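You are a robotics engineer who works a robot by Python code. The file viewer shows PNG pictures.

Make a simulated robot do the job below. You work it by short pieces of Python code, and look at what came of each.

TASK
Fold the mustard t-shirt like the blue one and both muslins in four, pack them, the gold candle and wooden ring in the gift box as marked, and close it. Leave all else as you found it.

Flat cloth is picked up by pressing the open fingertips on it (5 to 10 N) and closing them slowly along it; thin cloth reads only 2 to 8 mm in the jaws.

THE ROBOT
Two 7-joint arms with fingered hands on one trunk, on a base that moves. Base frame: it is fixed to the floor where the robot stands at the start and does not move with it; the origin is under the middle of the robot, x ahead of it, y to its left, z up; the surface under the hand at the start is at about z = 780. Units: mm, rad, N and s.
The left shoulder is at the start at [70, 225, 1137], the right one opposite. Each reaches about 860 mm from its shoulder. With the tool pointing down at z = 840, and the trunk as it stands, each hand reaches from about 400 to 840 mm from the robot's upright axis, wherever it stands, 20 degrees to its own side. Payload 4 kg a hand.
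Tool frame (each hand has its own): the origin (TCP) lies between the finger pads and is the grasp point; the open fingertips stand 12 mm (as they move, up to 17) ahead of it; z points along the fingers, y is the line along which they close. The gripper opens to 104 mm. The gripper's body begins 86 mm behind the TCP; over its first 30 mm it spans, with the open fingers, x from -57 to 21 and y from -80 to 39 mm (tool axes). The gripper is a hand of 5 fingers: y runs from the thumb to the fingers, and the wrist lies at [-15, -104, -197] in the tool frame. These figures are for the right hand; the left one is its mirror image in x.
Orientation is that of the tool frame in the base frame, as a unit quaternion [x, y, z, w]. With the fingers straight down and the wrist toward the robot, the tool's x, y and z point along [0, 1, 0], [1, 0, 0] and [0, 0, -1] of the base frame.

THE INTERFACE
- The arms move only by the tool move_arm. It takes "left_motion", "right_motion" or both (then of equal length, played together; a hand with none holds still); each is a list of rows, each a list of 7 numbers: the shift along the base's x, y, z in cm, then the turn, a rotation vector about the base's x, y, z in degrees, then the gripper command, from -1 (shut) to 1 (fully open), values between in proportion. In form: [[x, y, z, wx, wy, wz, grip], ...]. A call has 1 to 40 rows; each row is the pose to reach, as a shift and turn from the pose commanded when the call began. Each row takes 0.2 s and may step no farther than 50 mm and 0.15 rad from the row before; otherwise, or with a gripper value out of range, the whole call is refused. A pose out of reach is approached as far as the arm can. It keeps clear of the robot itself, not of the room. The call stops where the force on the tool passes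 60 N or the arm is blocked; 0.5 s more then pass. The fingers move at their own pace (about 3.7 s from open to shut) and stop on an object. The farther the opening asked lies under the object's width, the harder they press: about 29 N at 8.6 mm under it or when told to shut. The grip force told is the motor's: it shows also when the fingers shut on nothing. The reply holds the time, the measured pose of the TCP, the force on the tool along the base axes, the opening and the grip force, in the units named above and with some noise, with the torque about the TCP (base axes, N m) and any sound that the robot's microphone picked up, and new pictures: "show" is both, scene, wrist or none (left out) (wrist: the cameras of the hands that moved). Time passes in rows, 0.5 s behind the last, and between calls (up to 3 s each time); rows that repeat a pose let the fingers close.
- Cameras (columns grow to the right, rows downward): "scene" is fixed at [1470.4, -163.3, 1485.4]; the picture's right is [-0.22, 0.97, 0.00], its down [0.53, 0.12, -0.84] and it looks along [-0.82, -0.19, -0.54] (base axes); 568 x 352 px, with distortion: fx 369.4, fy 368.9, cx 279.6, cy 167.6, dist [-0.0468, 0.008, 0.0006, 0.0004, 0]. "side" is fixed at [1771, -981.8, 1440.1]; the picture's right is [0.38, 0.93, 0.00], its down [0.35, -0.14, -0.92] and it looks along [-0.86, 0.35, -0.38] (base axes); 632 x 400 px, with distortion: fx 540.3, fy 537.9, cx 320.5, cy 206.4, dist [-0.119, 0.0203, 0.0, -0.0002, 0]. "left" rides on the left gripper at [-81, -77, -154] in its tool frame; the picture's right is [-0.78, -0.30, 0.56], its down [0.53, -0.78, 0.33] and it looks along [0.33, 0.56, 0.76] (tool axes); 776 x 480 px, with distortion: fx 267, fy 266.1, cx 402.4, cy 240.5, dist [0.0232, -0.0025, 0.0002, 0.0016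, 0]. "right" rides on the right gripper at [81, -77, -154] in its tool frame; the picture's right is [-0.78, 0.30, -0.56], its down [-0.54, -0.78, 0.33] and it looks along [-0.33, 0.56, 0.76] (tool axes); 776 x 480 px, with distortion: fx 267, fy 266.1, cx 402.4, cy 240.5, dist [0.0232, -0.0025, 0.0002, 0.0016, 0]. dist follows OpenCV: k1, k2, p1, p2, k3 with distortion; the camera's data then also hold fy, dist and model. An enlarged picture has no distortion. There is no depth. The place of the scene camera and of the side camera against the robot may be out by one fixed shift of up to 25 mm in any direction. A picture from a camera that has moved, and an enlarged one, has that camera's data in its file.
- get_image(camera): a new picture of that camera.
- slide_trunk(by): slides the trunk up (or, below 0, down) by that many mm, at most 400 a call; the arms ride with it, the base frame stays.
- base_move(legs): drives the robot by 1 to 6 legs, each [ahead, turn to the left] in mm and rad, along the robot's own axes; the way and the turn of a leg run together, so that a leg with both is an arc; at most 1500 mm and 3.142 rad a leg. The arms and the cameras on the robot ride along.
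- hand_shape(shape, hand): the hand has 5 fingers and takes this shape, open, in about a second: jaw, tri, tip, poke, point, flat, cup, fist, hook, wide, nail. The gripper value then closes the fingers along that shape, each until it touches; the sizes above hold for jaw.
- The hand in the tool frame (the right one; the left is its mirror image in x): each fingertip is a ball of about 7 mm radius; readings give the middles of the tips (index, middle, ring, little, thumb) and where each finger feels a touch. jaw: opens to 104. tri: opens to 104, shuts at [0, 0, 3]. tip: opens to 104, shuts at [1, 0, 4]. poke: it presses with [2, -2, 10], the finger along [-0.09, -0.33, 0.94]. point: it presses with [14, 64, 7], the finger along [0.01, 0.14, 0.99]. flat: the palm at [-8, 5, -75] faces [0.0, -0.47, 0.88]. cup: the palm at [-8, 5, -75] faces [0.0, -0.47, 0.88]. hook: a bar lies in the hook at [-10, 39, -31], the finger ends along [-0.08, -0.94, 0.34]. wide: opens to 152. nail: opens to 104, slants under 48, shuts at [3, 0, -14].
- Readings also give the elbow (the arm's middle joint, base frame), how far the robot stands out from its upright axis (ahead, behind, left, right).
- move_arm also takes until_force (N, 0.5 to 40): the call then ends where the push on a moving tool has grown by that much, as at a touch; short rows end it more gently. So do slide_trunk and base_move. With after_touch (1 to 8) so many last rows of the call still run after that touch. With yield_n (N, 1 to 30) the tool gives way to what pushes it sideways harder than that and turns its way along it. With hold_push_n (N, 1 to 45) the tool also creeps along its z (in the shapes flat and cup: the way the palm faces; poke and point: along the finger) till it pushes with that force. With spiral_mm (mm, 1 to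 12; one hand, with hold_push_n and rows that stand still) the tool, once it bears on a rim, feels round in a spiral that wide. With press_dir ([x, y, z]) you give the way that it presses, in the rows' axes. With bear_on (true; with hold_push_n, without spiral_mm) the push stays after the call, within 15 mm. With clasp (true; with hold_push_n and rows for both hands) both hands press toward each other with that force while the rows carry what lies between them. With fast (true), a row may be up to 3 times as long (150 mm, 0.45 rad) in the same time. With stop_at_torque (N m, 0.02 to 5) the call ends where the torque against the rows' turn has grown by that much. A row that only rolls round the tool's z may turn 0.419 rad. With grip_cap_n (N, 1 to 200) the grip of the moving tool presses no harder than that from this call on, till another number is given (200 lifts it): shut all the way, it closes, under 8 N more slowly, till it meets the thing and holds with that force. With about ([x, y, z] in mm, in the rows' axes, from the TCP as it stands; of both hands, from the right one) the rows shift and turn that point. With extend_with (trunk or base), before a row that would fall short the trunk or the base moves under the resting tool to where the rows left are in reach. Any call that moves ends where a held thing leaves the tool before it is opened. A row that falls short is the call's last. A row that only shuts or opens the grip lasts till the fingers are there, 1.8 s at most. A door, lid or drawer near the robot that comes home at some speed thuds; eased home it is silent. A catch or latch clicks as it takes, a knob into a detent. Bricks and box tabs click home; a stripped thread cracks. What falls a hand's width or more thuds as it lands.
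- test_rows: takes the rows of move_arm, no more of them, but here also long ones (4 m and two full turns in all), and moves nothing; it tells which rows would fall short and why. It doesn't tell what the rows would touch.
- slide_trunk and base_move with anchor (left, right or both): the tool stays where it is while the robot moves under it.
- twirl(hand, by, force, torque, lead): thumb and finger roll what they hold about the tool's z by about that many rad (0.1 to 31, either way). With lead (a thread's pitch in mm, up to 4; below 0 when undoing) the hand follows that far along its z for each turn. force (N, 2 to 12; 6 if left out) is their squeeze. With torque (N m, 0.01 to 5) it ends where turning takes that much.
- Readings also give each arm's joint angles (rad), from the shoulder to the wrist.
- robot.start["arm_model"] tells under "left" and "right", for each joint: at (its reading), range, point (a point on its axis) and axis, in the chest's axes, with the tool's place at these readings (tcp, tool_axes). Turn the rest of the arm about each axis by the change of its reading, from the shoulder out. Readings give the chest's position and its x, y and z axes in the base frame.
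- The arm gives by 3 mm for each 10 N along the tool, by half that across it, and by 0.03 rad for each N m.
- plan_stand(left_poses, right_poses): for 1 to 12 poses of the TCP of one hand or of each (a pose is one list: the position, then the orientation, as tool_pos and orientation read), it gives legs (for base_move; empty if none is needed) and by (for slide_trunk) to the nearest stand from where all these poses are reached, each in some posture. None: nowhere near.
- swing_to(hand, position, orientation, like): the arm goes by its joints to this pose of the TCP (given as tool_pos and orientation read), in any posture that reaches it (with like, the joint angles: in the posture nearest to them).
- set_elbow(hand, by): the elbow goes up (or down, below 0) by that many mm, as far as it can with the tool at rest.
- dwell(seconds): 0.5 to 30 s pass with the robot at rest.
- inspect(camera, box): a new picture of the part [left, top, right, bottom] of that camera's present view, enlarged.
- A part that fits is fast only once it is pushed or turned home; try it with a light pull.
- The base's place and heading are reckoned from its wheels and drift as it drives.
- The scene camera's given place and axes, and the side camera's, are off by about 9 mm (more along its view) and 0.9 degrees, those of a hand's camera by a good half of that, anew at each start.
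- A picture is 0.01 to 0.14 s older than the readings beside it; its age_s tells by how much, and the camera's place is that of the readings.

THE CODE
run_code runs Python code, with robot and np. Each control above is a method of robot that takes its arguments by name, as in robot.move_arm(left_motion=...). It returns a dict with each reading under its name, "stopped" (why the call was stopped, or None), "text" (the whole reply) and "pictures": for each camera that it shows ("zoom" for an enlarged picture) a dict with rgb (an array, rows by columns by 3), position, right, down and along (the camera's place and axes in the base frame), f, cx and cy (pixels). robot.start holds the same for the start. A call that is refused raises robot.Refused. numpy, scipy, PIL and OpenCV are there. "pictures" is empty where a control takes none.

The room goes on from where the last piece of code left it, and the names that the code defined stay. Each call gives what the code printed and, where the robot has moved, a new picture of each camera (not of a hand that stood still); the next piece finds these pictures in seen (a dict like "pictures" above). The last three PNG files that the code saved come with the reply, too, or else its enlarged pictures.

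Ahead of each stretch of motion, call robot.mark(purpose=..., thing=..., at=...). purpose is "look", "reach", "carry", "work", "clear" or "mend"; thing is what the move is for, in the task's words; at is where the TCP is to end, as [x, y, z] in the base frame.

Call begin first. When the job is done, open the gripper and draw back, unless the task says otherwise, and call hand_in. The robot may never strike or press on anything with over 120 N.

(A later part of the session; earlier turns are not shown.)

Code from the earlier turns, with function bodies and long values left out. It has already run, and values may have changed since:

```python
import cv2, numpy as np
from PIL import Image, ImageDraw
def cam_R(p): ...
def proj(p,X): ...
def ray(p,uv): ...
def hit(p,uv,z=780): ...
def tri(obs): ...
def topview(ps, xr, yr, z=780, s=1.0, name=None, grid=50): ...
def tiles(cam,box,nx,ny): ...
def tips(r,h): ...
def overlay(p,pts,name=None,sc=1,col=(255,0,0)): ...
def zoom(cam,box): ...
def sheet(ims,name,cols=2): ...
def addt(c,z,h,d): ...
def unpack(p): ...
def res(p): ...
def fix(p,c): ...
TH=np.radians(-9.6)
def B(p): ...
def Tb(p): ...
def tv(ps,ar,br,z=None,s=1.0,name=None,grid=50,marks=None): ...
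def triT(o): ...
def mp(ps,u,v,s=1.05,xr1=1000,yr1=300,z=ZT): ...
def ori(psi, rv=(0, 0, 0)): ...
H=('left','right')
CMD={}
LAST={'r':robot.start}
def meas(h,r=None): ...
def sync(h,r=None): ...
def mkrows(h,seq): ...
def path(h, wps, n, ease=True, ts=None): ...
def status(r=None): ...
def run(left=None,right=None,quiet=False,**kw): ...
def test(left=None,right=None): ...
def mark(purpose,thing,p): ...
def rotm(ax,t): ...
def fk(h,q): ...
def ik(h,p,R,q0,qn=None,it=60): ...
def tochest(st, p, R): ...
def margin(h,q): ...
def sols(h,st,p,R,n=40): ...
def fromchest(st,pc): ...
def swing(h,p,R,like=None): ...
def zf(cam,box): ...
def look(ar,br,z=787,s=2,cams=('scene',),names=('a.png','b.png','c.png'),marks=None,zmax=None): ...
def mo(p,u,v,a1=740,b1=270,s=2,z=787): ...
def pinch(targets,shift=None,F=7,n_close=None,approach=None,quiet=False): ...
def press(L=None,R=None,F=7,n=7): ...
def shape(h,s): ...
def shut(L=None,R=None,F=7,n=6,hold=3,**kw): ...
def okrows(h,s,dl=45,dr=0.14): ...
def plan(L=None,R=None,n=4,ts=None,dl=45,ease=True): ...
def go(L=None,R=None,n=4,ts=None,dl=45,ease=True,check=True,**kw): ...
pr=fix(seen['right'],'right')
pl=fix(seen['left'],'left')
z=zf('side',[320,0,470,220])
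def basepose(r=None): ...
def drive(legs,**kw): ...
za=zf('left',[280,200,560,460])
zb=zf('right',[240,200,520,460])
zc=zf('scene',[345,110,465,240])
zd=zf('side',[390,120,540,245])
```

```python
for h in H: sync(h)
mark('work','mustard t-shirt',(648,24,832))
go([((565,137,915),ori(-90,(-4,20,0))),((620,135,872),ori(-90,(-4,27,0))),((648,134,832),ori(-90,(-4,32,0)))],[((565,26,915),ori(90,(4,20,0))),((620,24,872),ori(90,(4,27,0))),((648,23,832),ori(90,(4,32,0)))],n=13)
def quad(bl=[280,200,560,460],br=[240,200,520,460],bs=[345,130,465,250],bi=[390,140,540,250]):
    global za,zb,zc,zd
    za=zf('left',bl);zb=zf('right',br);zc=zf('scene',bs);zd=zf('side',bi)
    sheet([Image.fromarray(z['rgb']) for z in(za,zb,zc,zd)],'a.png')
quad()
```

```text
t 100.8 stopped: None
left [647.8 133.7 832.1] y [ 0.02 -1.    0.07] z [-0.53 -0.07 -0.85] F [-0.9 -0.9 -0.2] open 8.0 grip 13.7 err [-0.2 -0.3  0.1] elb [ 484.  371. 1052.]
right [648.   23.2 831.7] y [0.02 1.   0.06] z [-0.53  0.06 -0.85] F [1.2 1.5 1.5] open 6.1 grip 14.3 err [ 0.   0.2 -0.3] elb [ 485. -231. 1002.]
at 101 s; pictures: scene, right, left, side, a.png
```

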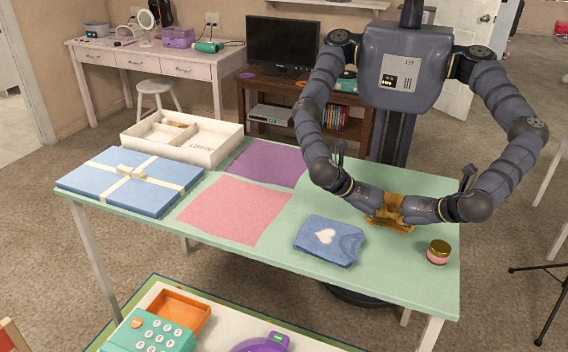

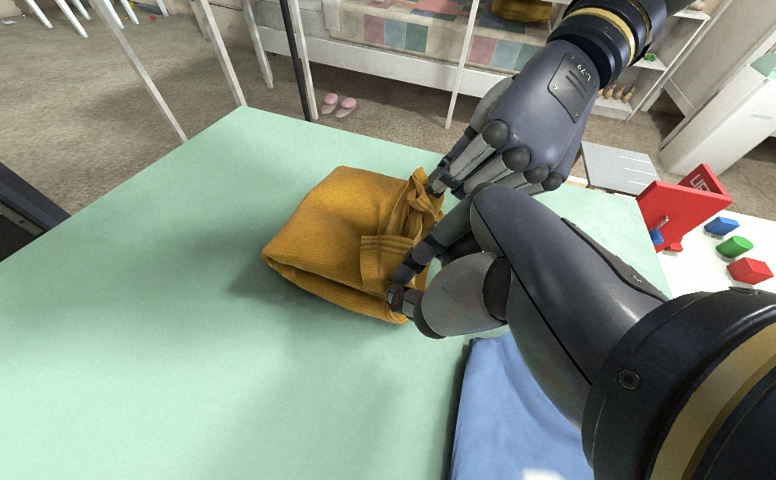

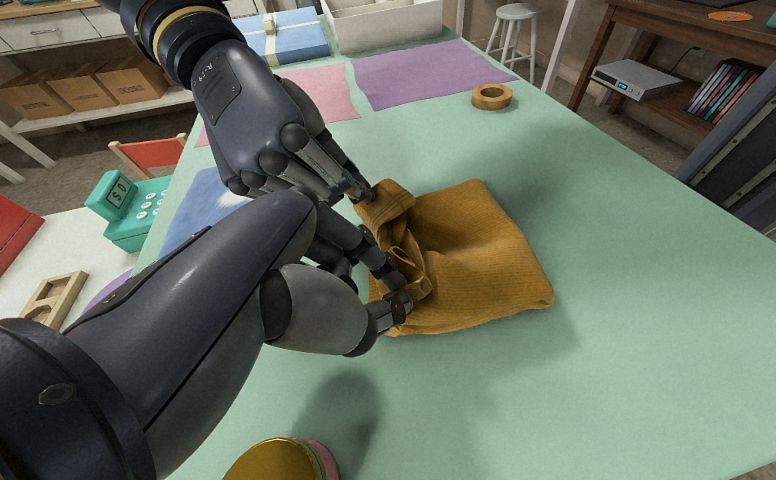

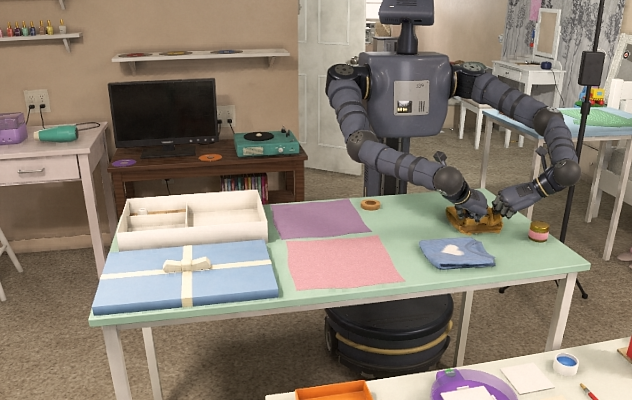

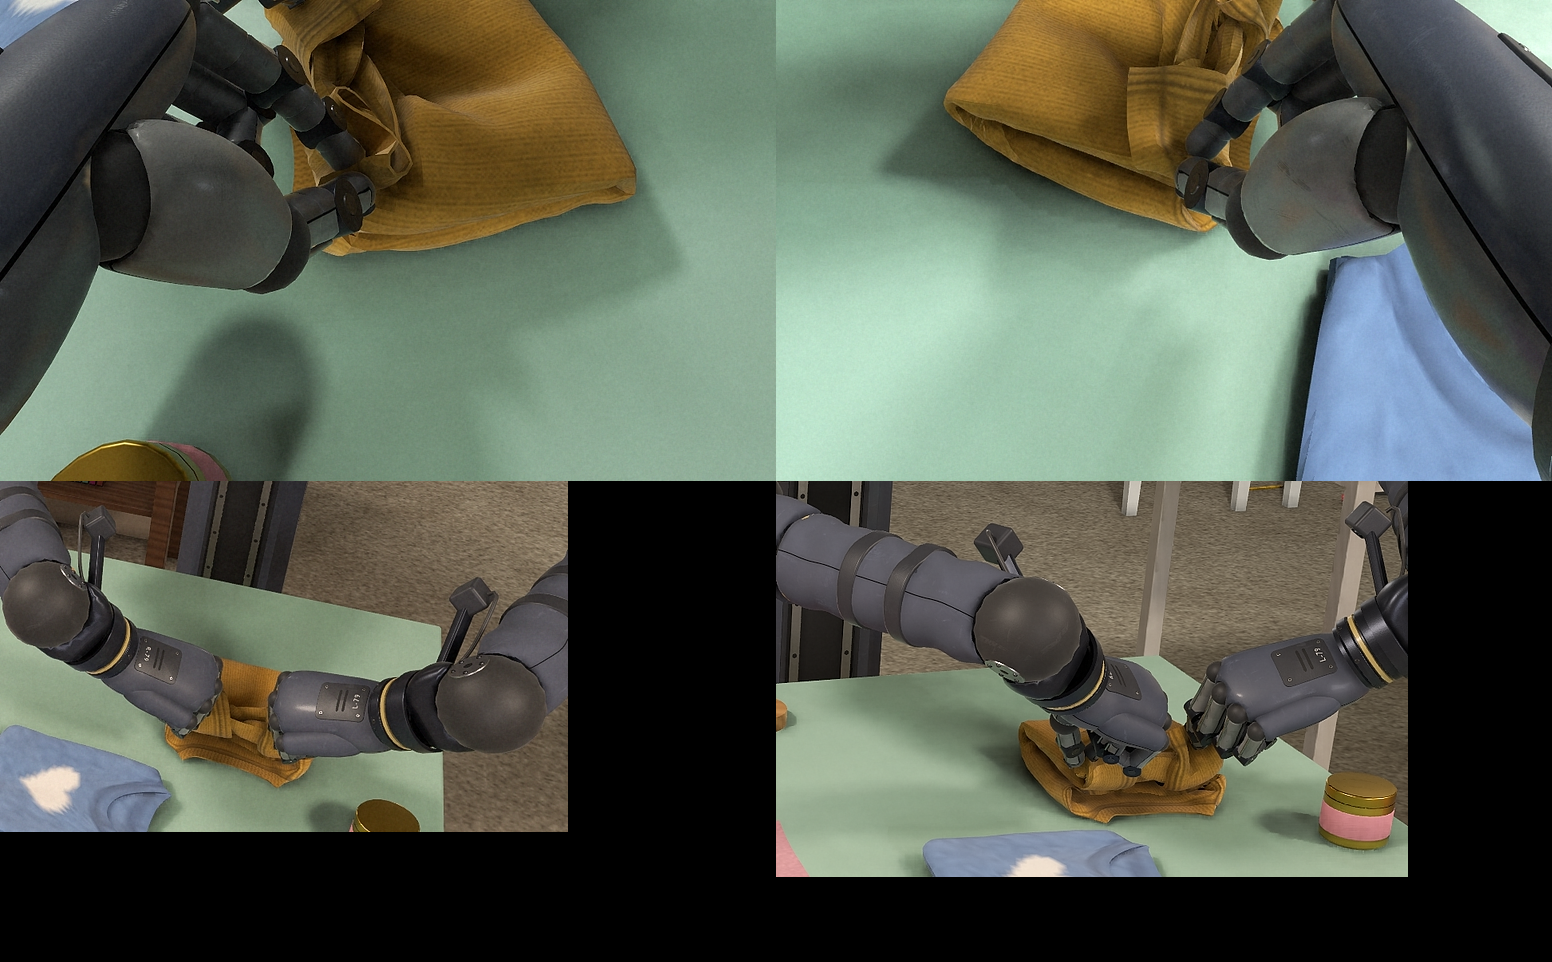

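```python
_=look((440,760),(-60,240),z=800,s=2.5,cams=('scene','right','left'))
pl=_[2][0];pr=_[1][0]
print('spine L',triT([(za,(634,190)),(pr,(341,167))]))
print('spine R',triT([(zb,(946-776,100)),(pl,(482,181))]))
print('ring by left',Tb(hit(pl,(491,92),797.4)))
```

```text
spine L (array([536.7, 161.8, 802.7]), [array([ 1.1, -0.6]), array([0.4, 0.3])])
spine R (array([527.8,  26.4, 808.2]), [array([-2.4, -1.4]), array([-0.9,  0.7])])
ring by left [[ 413.15074074 -170.06057391  797.4       ]]
at 105 s; pictures: a.png, b.png, c.png
```

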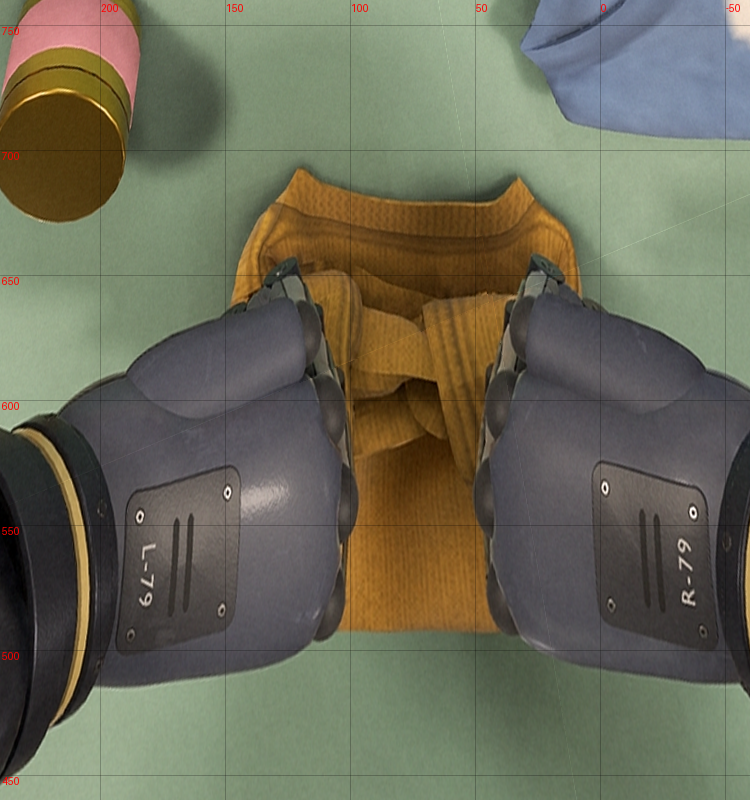

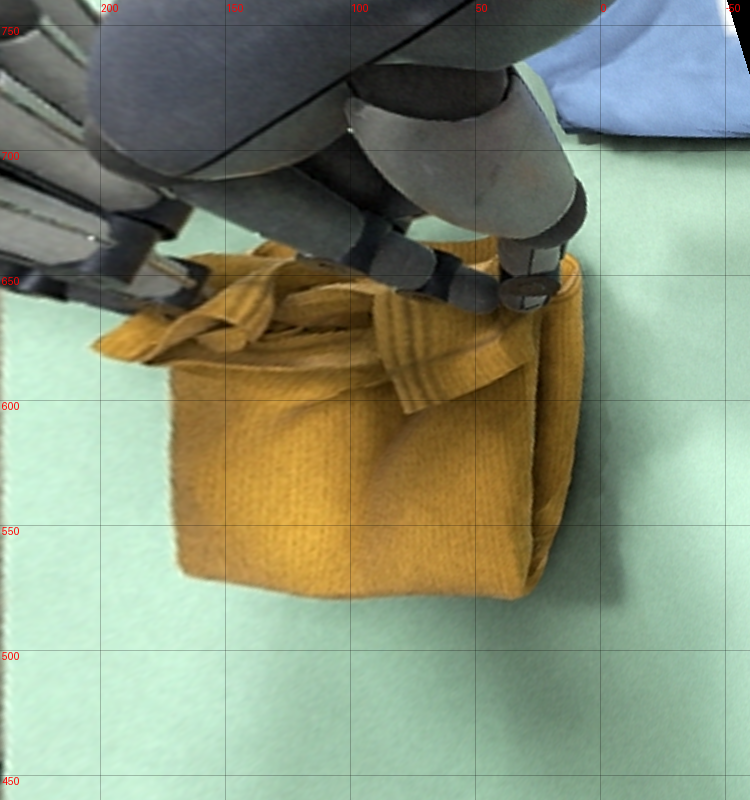

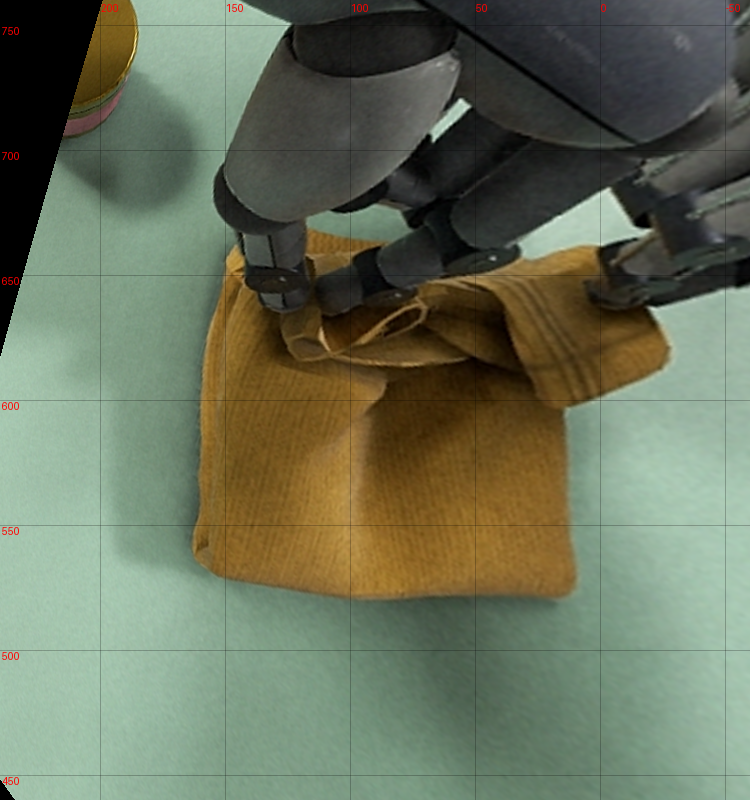

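```python
mark('clear','mustard t-shirt',(655,5,880))
go([((650,135,828),ori(-90,(-4,39,0)))],[((650,22,828),ori(90,(4,39,0)))],n=3,quiet=True)
a=plan([((652,137,828),None,26)],[((652,20,828),None,26)],n=5,ease=False)
run(a['left']+a['left'][-1:],a['right']+a['right'][-1:])
quad()
```

```text
t 109.0 stopped: None
left [652.3 136.9 827.5] y [ 0.02 -1.    0.07] z [-0.63 -0.06 -0.77] F [-0.9 -0.8 -0.9] open 24.5 grip 0.1 err [ 0.3 -0.1 -0.5] elb [ 497.  332. 1043.]
right [652.3  19.6 828.1] y [0.02 1.   0.06] z [-0.63  0.06 -0.78] F [-0.1  0.5  1.1] open 25.9 grip 0.1 err [ 0.3 -0.4  0.1] elb [ 496. -186. 1035.]
at 109 s; pictures: scene, right, left, side, a.png
```

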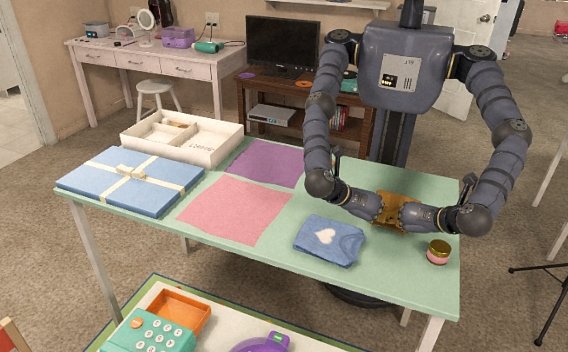

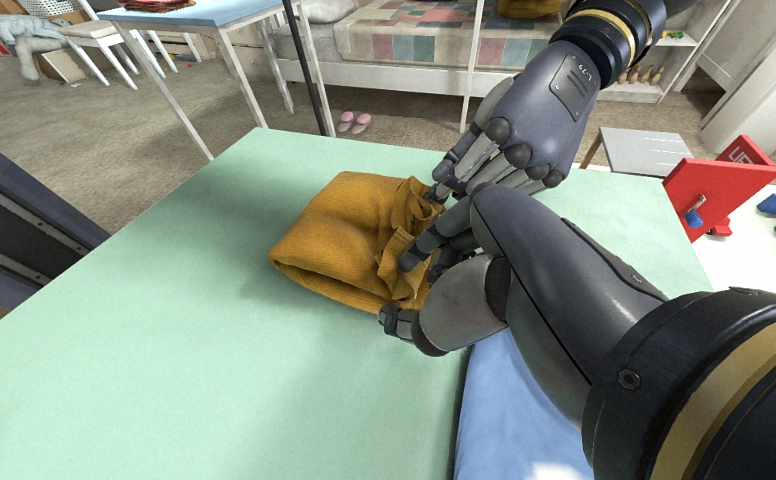

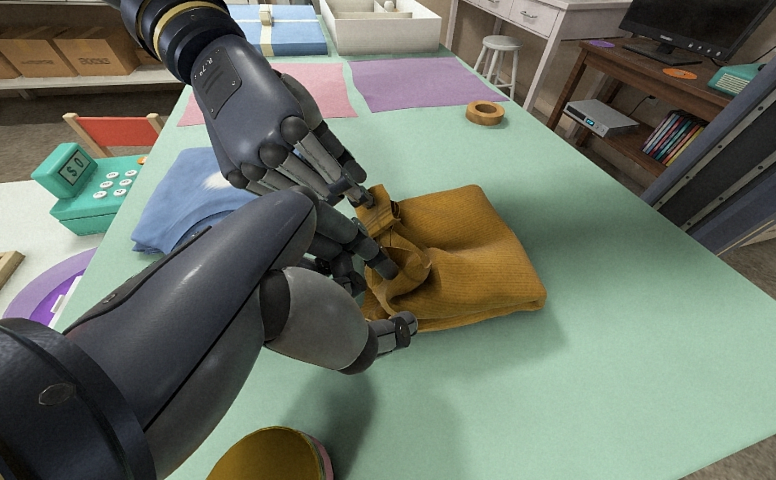

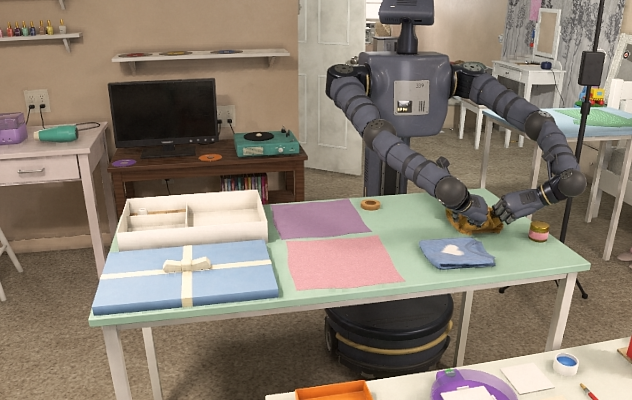

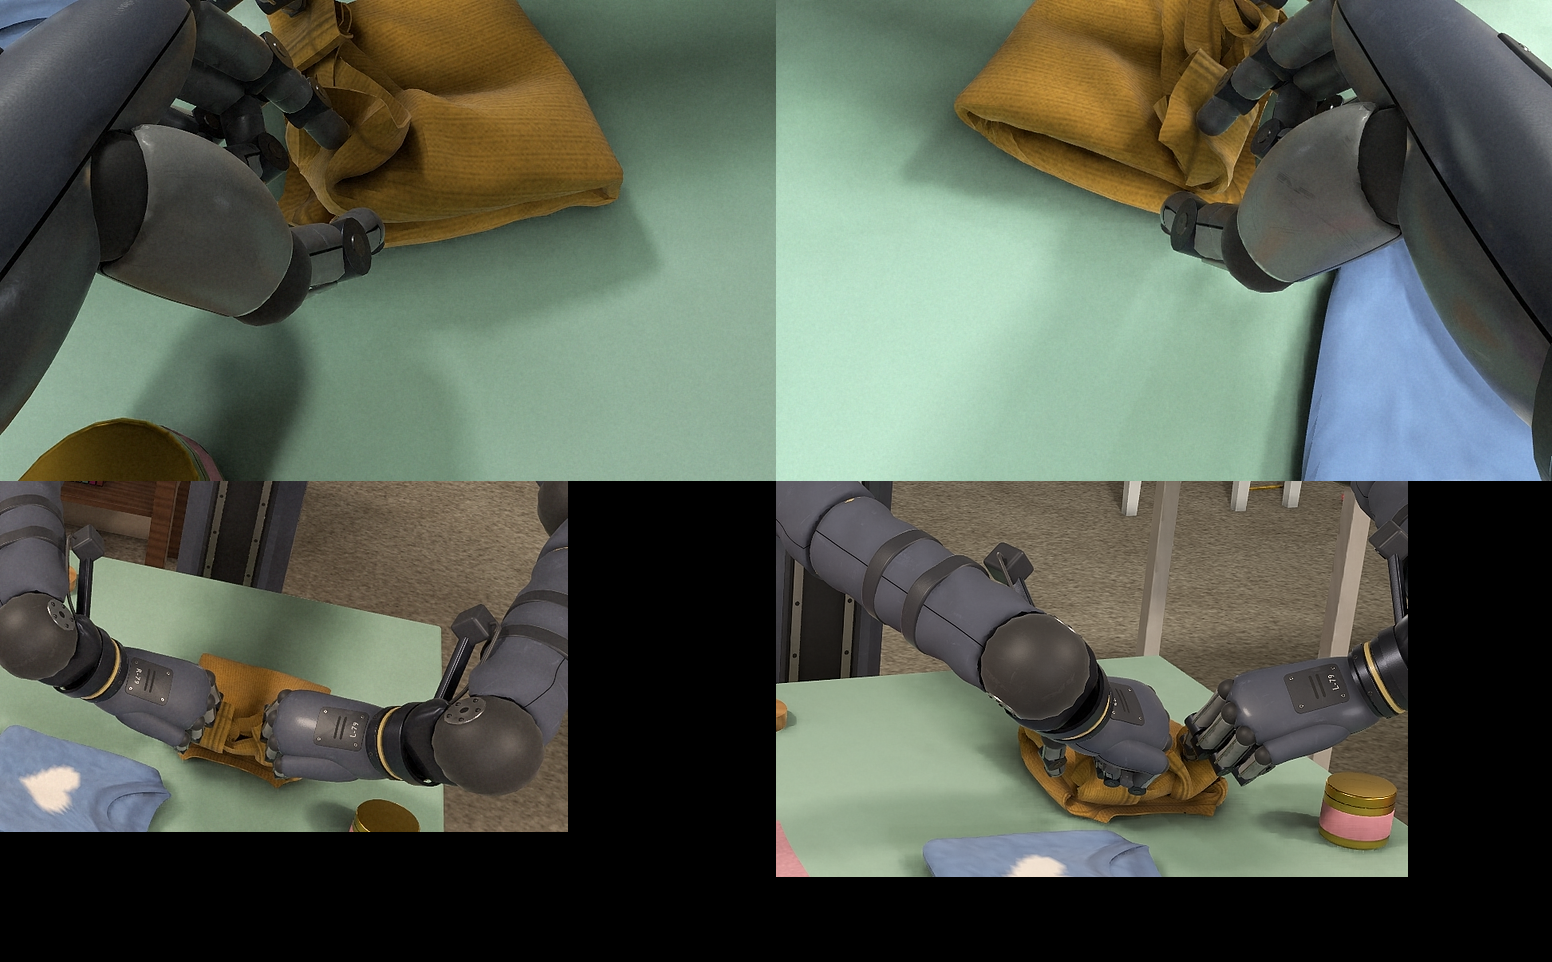

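```python
go([((675,139,840),ori(-90,(-4,28,0))),((680,150,880),ori(-88,(-4,12,0))),((620,185,925),ori(-80))],[((675,18,840),ori(90,(4,28,0))),((680,5,880),ori(88,(4,12,0))),((620,-50,925),ori(80))],n=12,ts=[1,2,3.5])
quad(bl=[330,200,600,460],br=[200,130,470,360],bs=[350,165,450,250],bi=[420,185,520,250])
```

```text
t 111.8 stopped: None
left [619.8 185.  925.5] y [ 0.17 -0.98  0.  ] z [ 0. -0. -1.] F [-0.6  0.2  0.1] open 24.5 grip 0.1 err [-0.2 -0.   0.5] elb [ 388.  502. 1126.]
right [619.5 -50.2 925.2] y [0.18 0.98 0.  ] z [ 0.  0. -1.] F [1.9 0.9 2.9] open 25.9 grip 0.1 err [-0.5 -0.2  0.2] elb [ 445. -412. 1082.]
at 112 s; pictures: scene, right, left, side, a.png
```

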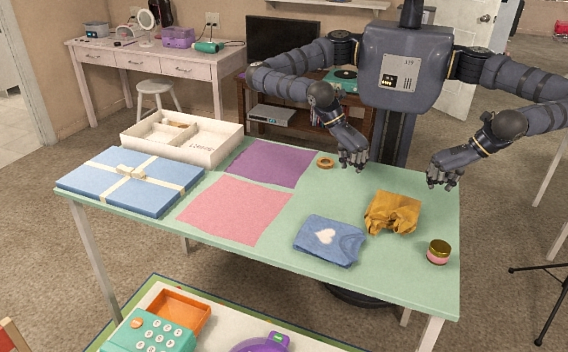

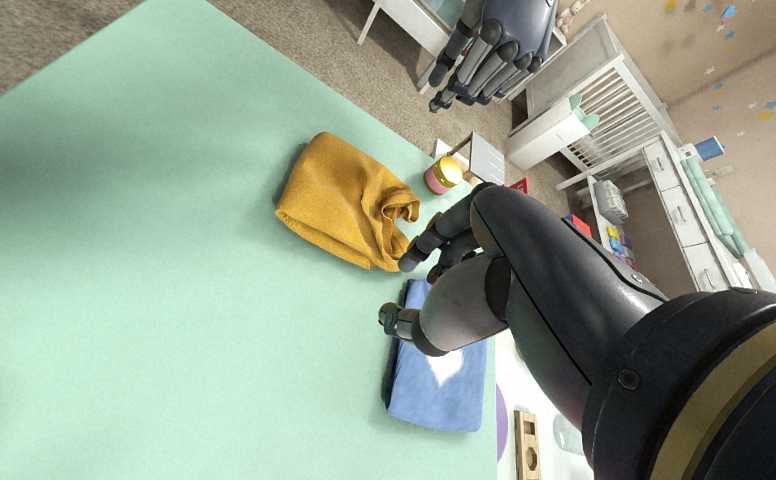

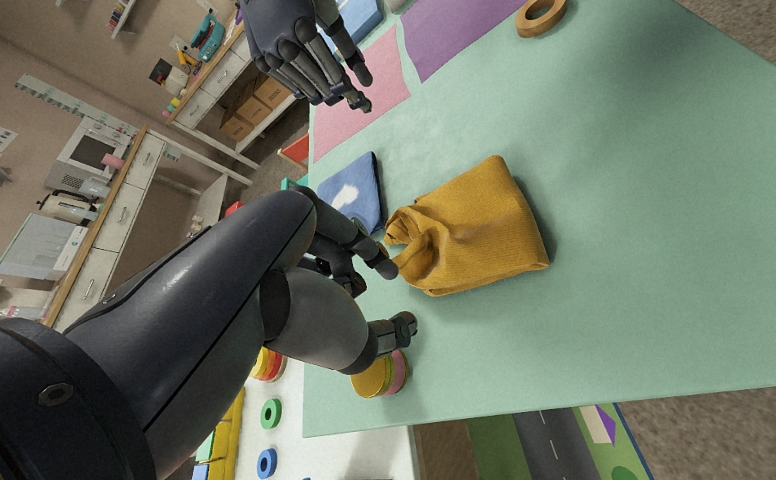

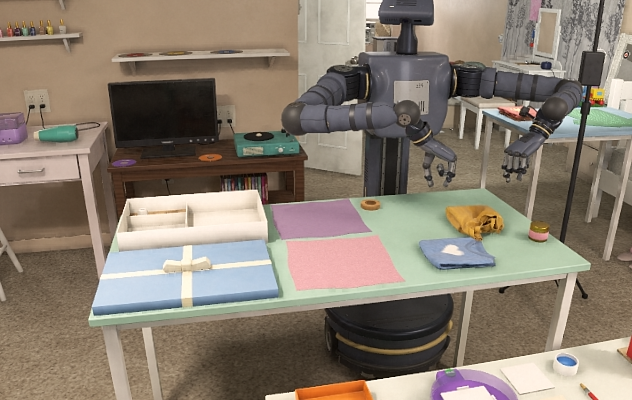

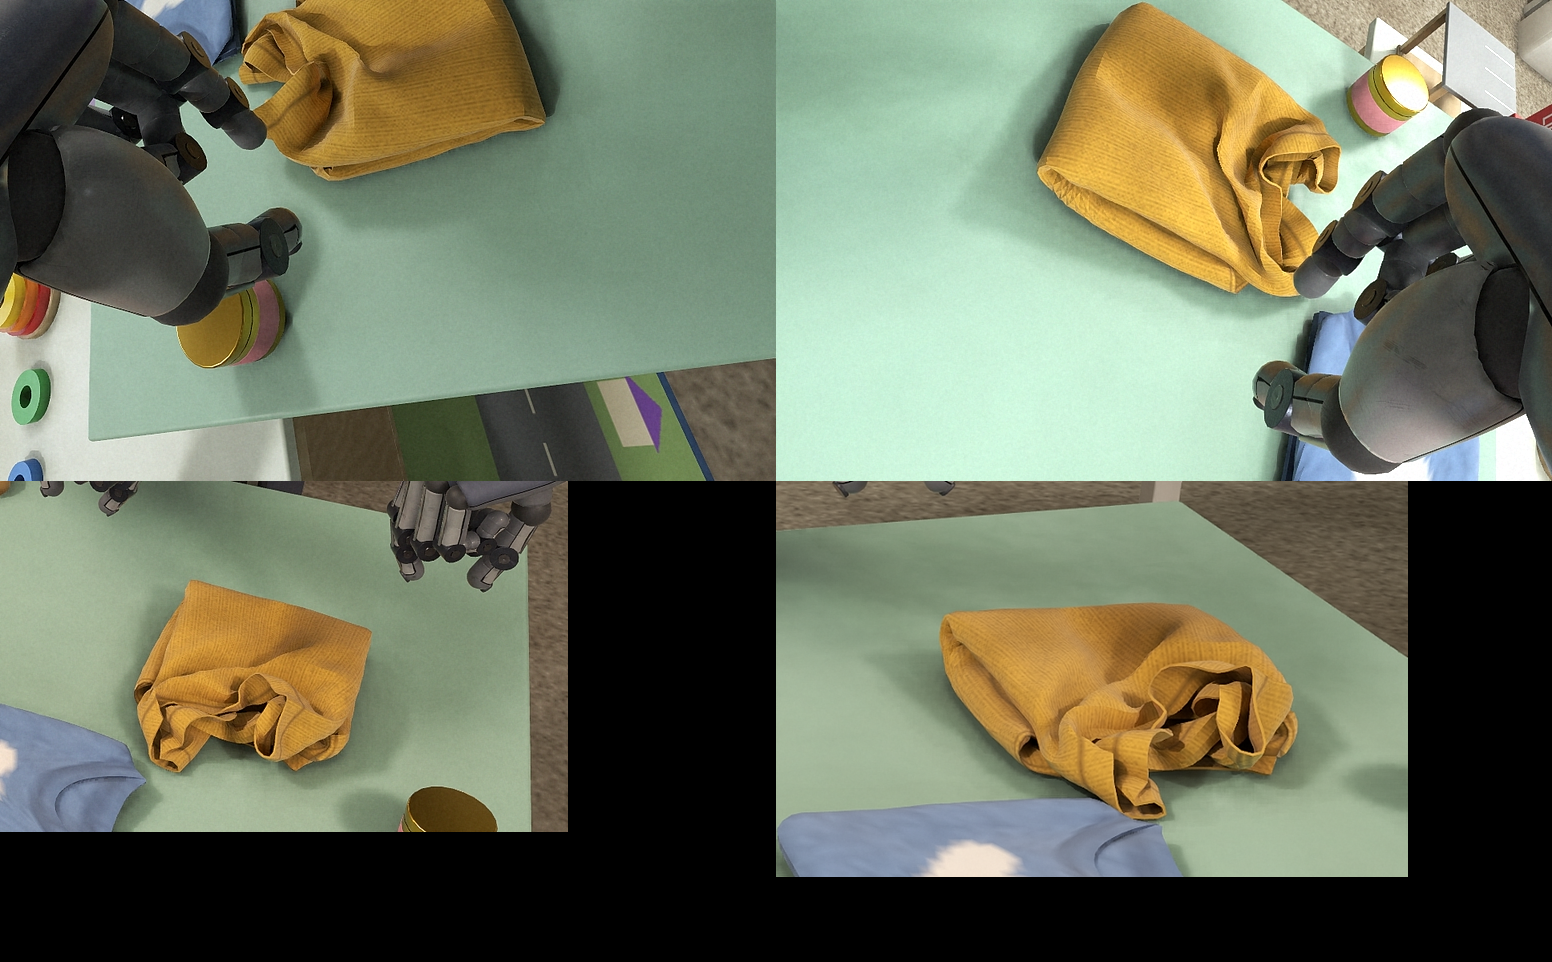

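```python
_=look((480,760),(-40,220),z=805,s=3,cams=('scene',),names=('a.png',))
z1=zf('right',[260,115,440,290]);z2=zf('left',[370,140,570,310])
I1=tv(z1,(480,760),(-40,220),z=805,s=3);I2=tv(z2,(480,760),(-40,220),z=805,s=3)
sheet([I1,I2],'b.png')
z3=zf('scene',[358,185,428,240]);z4=zf('side',[438,195,512,245])
sheet([Image.fromarray(z['rgb']) for z in(z2,z1,z3,z4)],'c.png')
```

```text
at 112 s; pictures: a.png, b.png, c.png
```

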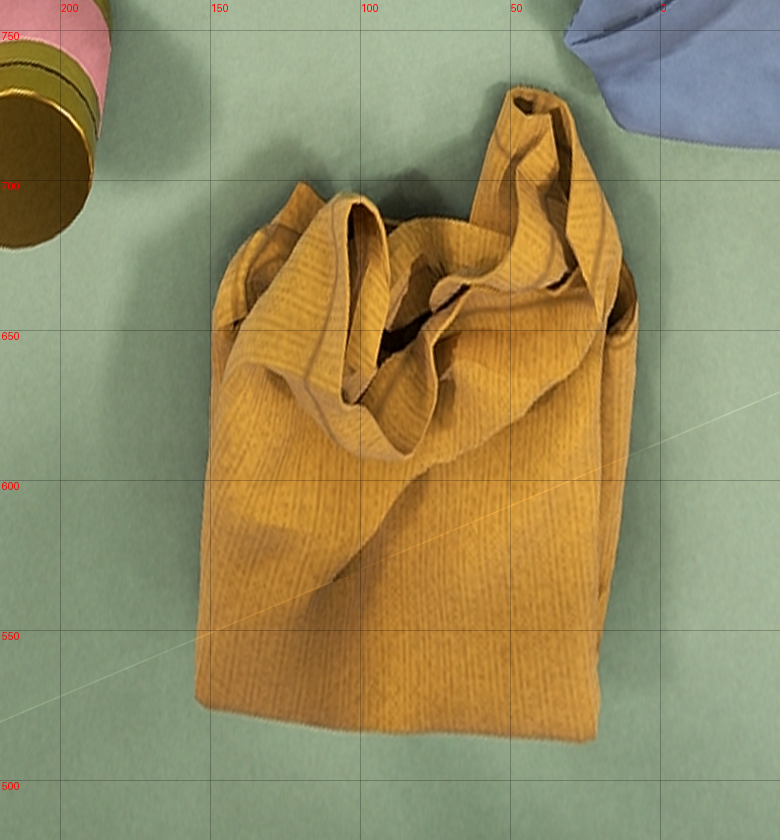

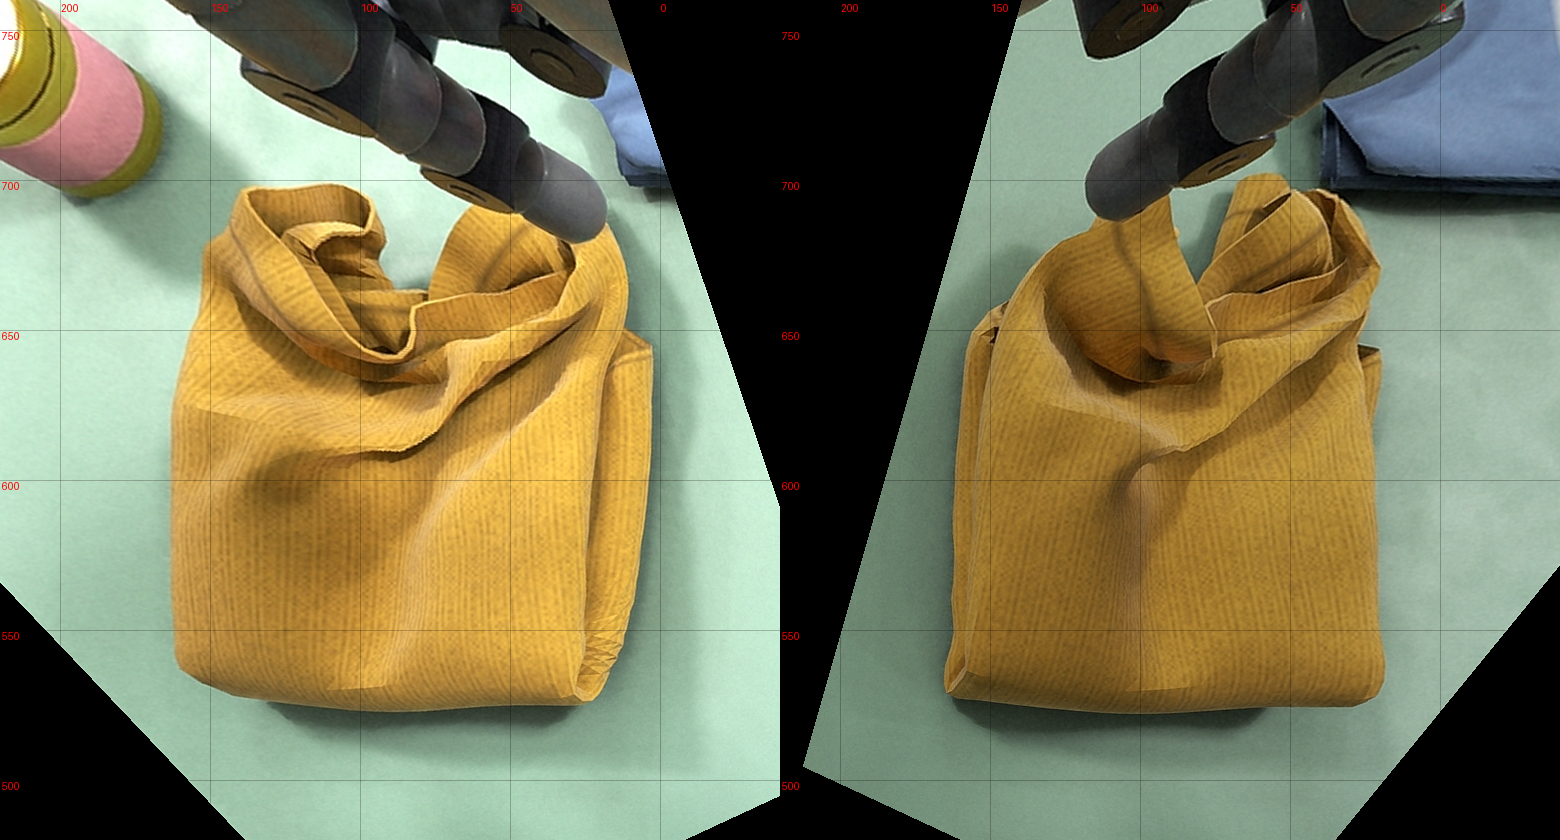

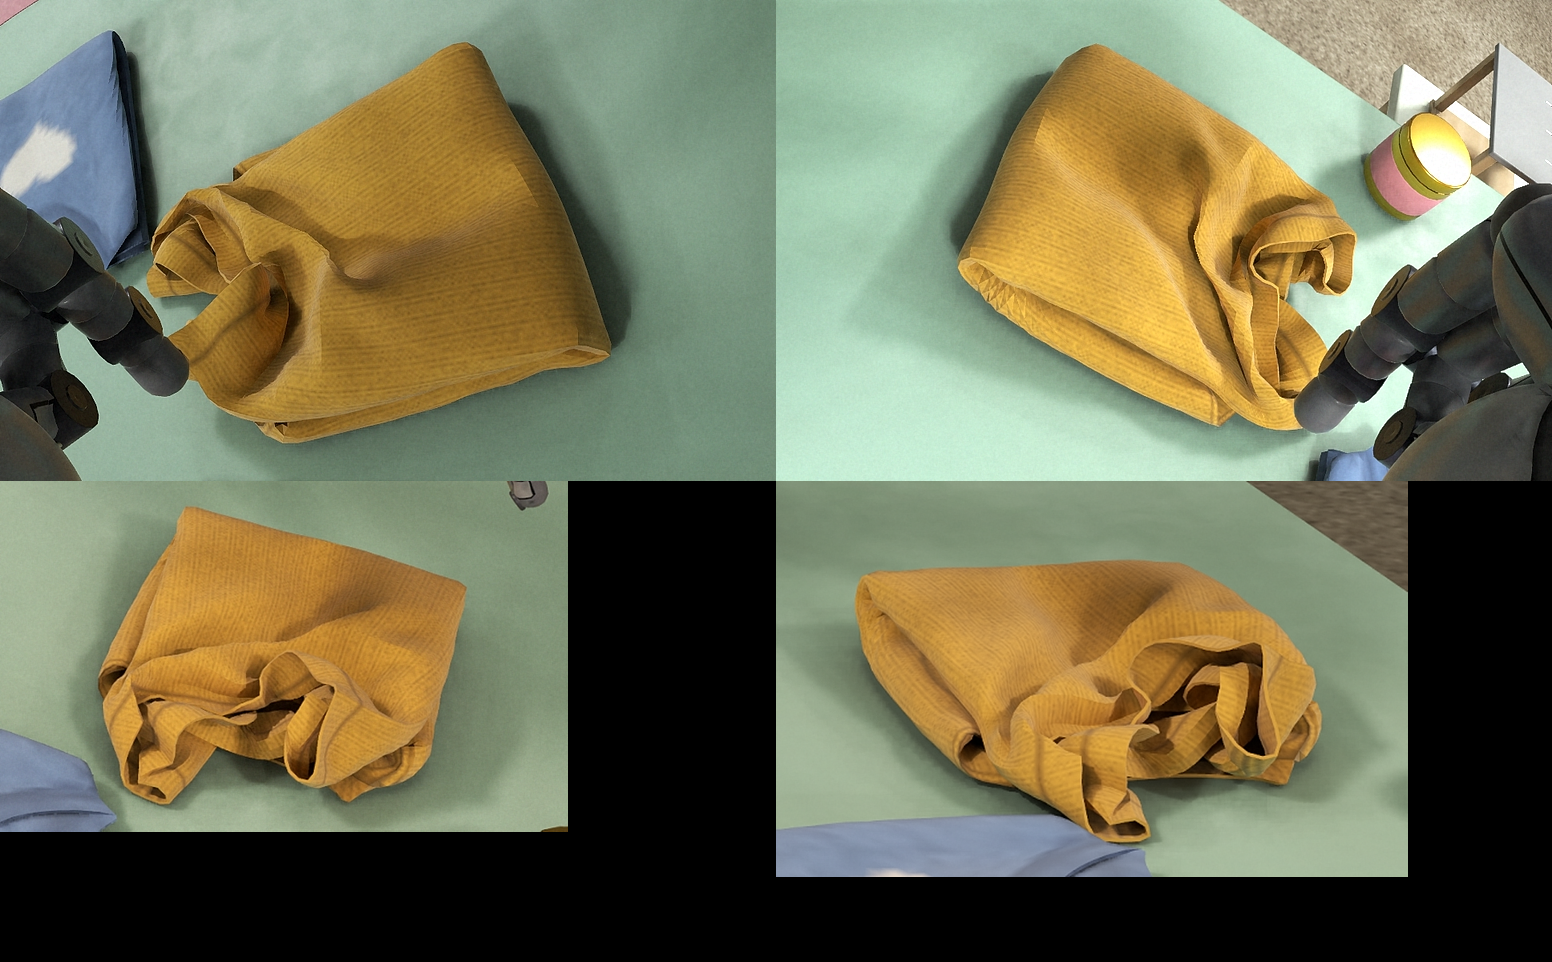

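```python
from scipy.ndimage import gaussian_filter, uniform_filter, median_filter
def rect(p,ar,br,z,s):
    return np.array(tv(p,ar,br,z=z,s=s,grid=0)).astype(np.float32)
def sweep(ps,ar,br,zs,s=2,win=13):
    best=None;sc=[]
    for z in zs:
        ims=[rect(p,ar,br,z,s).mean(2) for p in ps]
        hp=[gaussian_filter(i,0.8)-gaussian_filter(i,5) for i in ims]
        t=0
        for i in range(len(ps)):
            for j in range(i):
                a,b=hp[i],hp[j]
                t=t+uniform_filter(a*b,win)/np.sqrt((uniform_filter(a*a,win)+.3)*(uniform_filter(b*b,win)+.3))
        sc.append(gaussian_filter(t,2))
    sc=np.array(sc);k=sc.argmax(0)
    return np.array(zs)[k],sc.max(0)
zs=np.arange(780,850,1.5)
Hm,Q=sweep([z1,z2],(500,740),(-20,190),zs,s=2.5,win=17)
import matplotlib
matplotlib.use('Agg');import matplotlib.pyplot as plt
def showH(Hm,Q,ar,br,name,qmin=0.3,vmin=780,vmax=845):
    plt.figure(figsize=(9,9));plt.imshow(np.where(Q>qmin,Hm,np.nan),extent=(br[1],br[0],ar[0],ar[1]),cmap='turbo',vmin=vmin,vmax=vmax);plt.colorbar();plt.grid(alpha=.3);plt.savefig(name,dpi=90,bbox_inches='tight');plt.close()
showH(Hm,Q,(500,740),(-20,190),'a.png',qmin=0.25)
```

```text
Traceback (most recent call last):
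  File "code53", line 20, in <module>
    import matplotlib
ModuleNotFoundError: No module named 'matplotlib'
at 112 s; pictures: none, as the robot has not moved
```

```python
def showH(Hm,Q,ar,br,name,qmin=0.3,vmin=780,vmax=845,s=2.5,step=15,up=1.6):
    im=cv2.applyColorMap(np.uint8(np.clip((Hm-vmin)/(vmax-vmin),0,1)*255),cv2.COLORMAP_TURBO)[:,:,::-1].copy()
    im[Q<qmin]=128
    I=Image.fromarray(im).resize((int(im.shape[1]*up),int(im.shape[0]*up)),Image.NEAREST);d=ImageDraw.Draw(I)
    for a in range(ar[0]+5,ar[1],step):
        d.text((0,(ar[1]-a)*s*up-5),str(a),fill=(255,255,255))
        for b in range(br[0]+step+5,br[1]-10,step):
            i,j=int((ar[1]-a)*s),int((br[1]-b)*s)
            if Q[i,j]>qmin: d.text((j*up-6,i*up-5),str(int(Hm[i,j]-782)),fill=(0,0,0))
    for b in range(br[0]+step+5,br[1]-10,step): d.text(((br[1]-b)*s*up-6,0),str(b),fill=(255,255,255))
    I.save(name)
showH(Hm,Q,(500,740),(-20,190),'a.png',qmin=0.3)
print('Rcorner tip',triT([(z2,(157,296)),(z3,(166,802-481)),(z4,(1149-776,836-481))]))
print('Lcorner tip',triT([(z1,(1338-776,294)),(z3,(313,786-481)),(z4,(1265-776,765-481))]))
print('L arch',triT([(z2,(268,265)),(z1,(1252-776,253))]),triT([(z3,(292,652-481)),(z4,(1175-776,640-481))]))
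print('R shoulder',triT([(z2,(235,165)),(z1,(1217-776,425))]),triT([(z3,(101,668-481)),(z4,(957-776,737-481))]))
print('R spine',triT([(z2,(463,43)),(z1,(962-776,262))]),triT([(z3,(187,507-481)),(z4,(864-776,575-481))]))
```

```text
Rcorner tip (array([709.5,  51.4, 785.6]), [array([ 0. , -6.6]), array([4.5, 5. ]), array([ 2.3, -0.1])])
Lcorner tip (array([693.9, 102.6, 801.4]), [array([-0.2, -5.6]), array([-8.5,  2.4]), array([ 2.2, -1. ])])
L arch (array([634.5,  85.1, 816. ]), [array([-2.9,  0.7]), array([-2.6, -0.7])]) (array([648.3,  86.2, 833.3]), [array([0.7, 4.3]), array([-2.7, -4.4])])
R shoulder (array([648.9,   8.6, 792. ]), [array([-1.4,  0.4]), array([-1.6, -0.4])]) (array([646. ,   7. , 799.2]), [array([-0.1, -0.4]), array([0.3, 0.5])])
R spine (array([528.3,  23.9, 808.2]), [array([ 2.4, -1.3]), array([2.8, 1.2])]) (array([527.5,  23.7, 813.9]), [array([0.1, 0.4]), array([-0.2, -0.5])])
at 112 s; pictures: a.png
```

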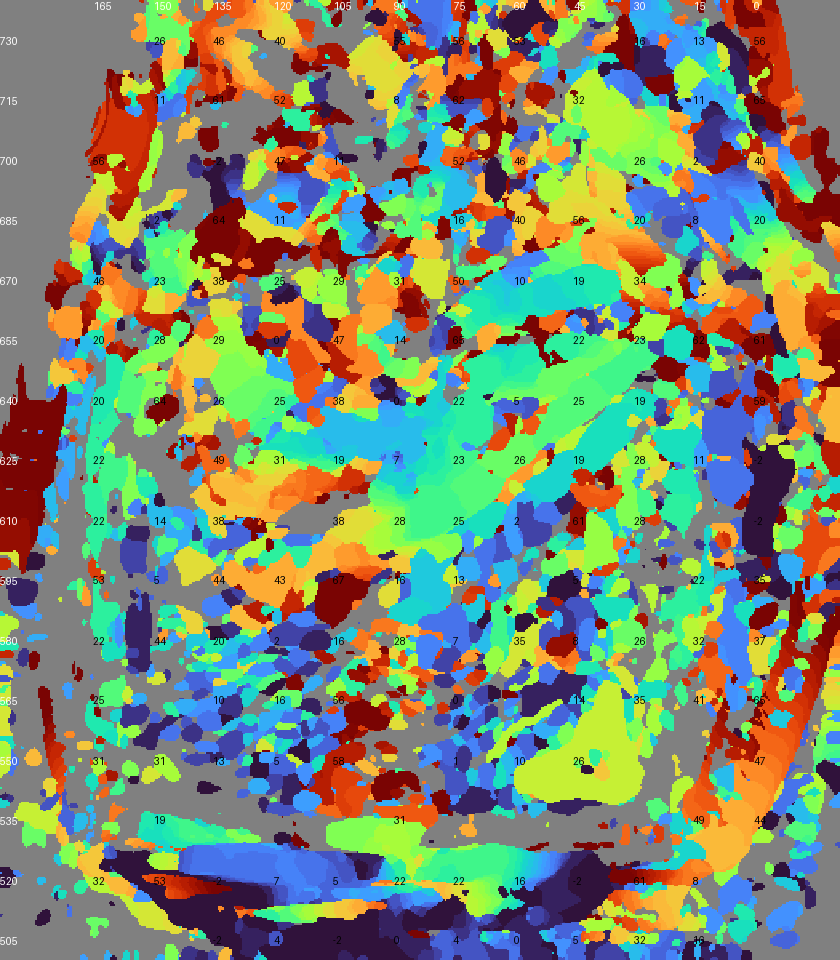

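```python
mark('mend','mustard t-shirt',(678,24,806))
go([((668,135,865),ori(-90,(-4,0,0)),26),((670,129,819),ori(-90,(-4,0,0)),26)],[((674,15,865),ori(90,(4,0,0)),26),((678,24,807),ori(90,(4,0,0)),26)],n=9)
quad(bl=[310,200,490,380],br=[300,200,480,380],bs=[350,165,450,250],bi=[420,175,530,250])
```

```text
t 114.0 stopped: None
left [670.1 129.1 818.6] y [-0.   -1.    0.07] z [-0.   -0.07 -1.  ] F [ 0.1 -0.7 -1.1] open 24.5 grip 0.2 err [ 0.1  0.1 -0.4] elb [ 446.  437. 1068.]
right [677.7  24.5 807.1] y [-0.    1.    0.07] z [-0.    0.07 -1.  ] F [ 0.9 -0.1  1.3] open 25.9 grip 0.1 err [-0.3  0.5  0.1] elb [ 476. -314. 1017.]
at 114 s; pictures: scene, right, left, side, a.png
```

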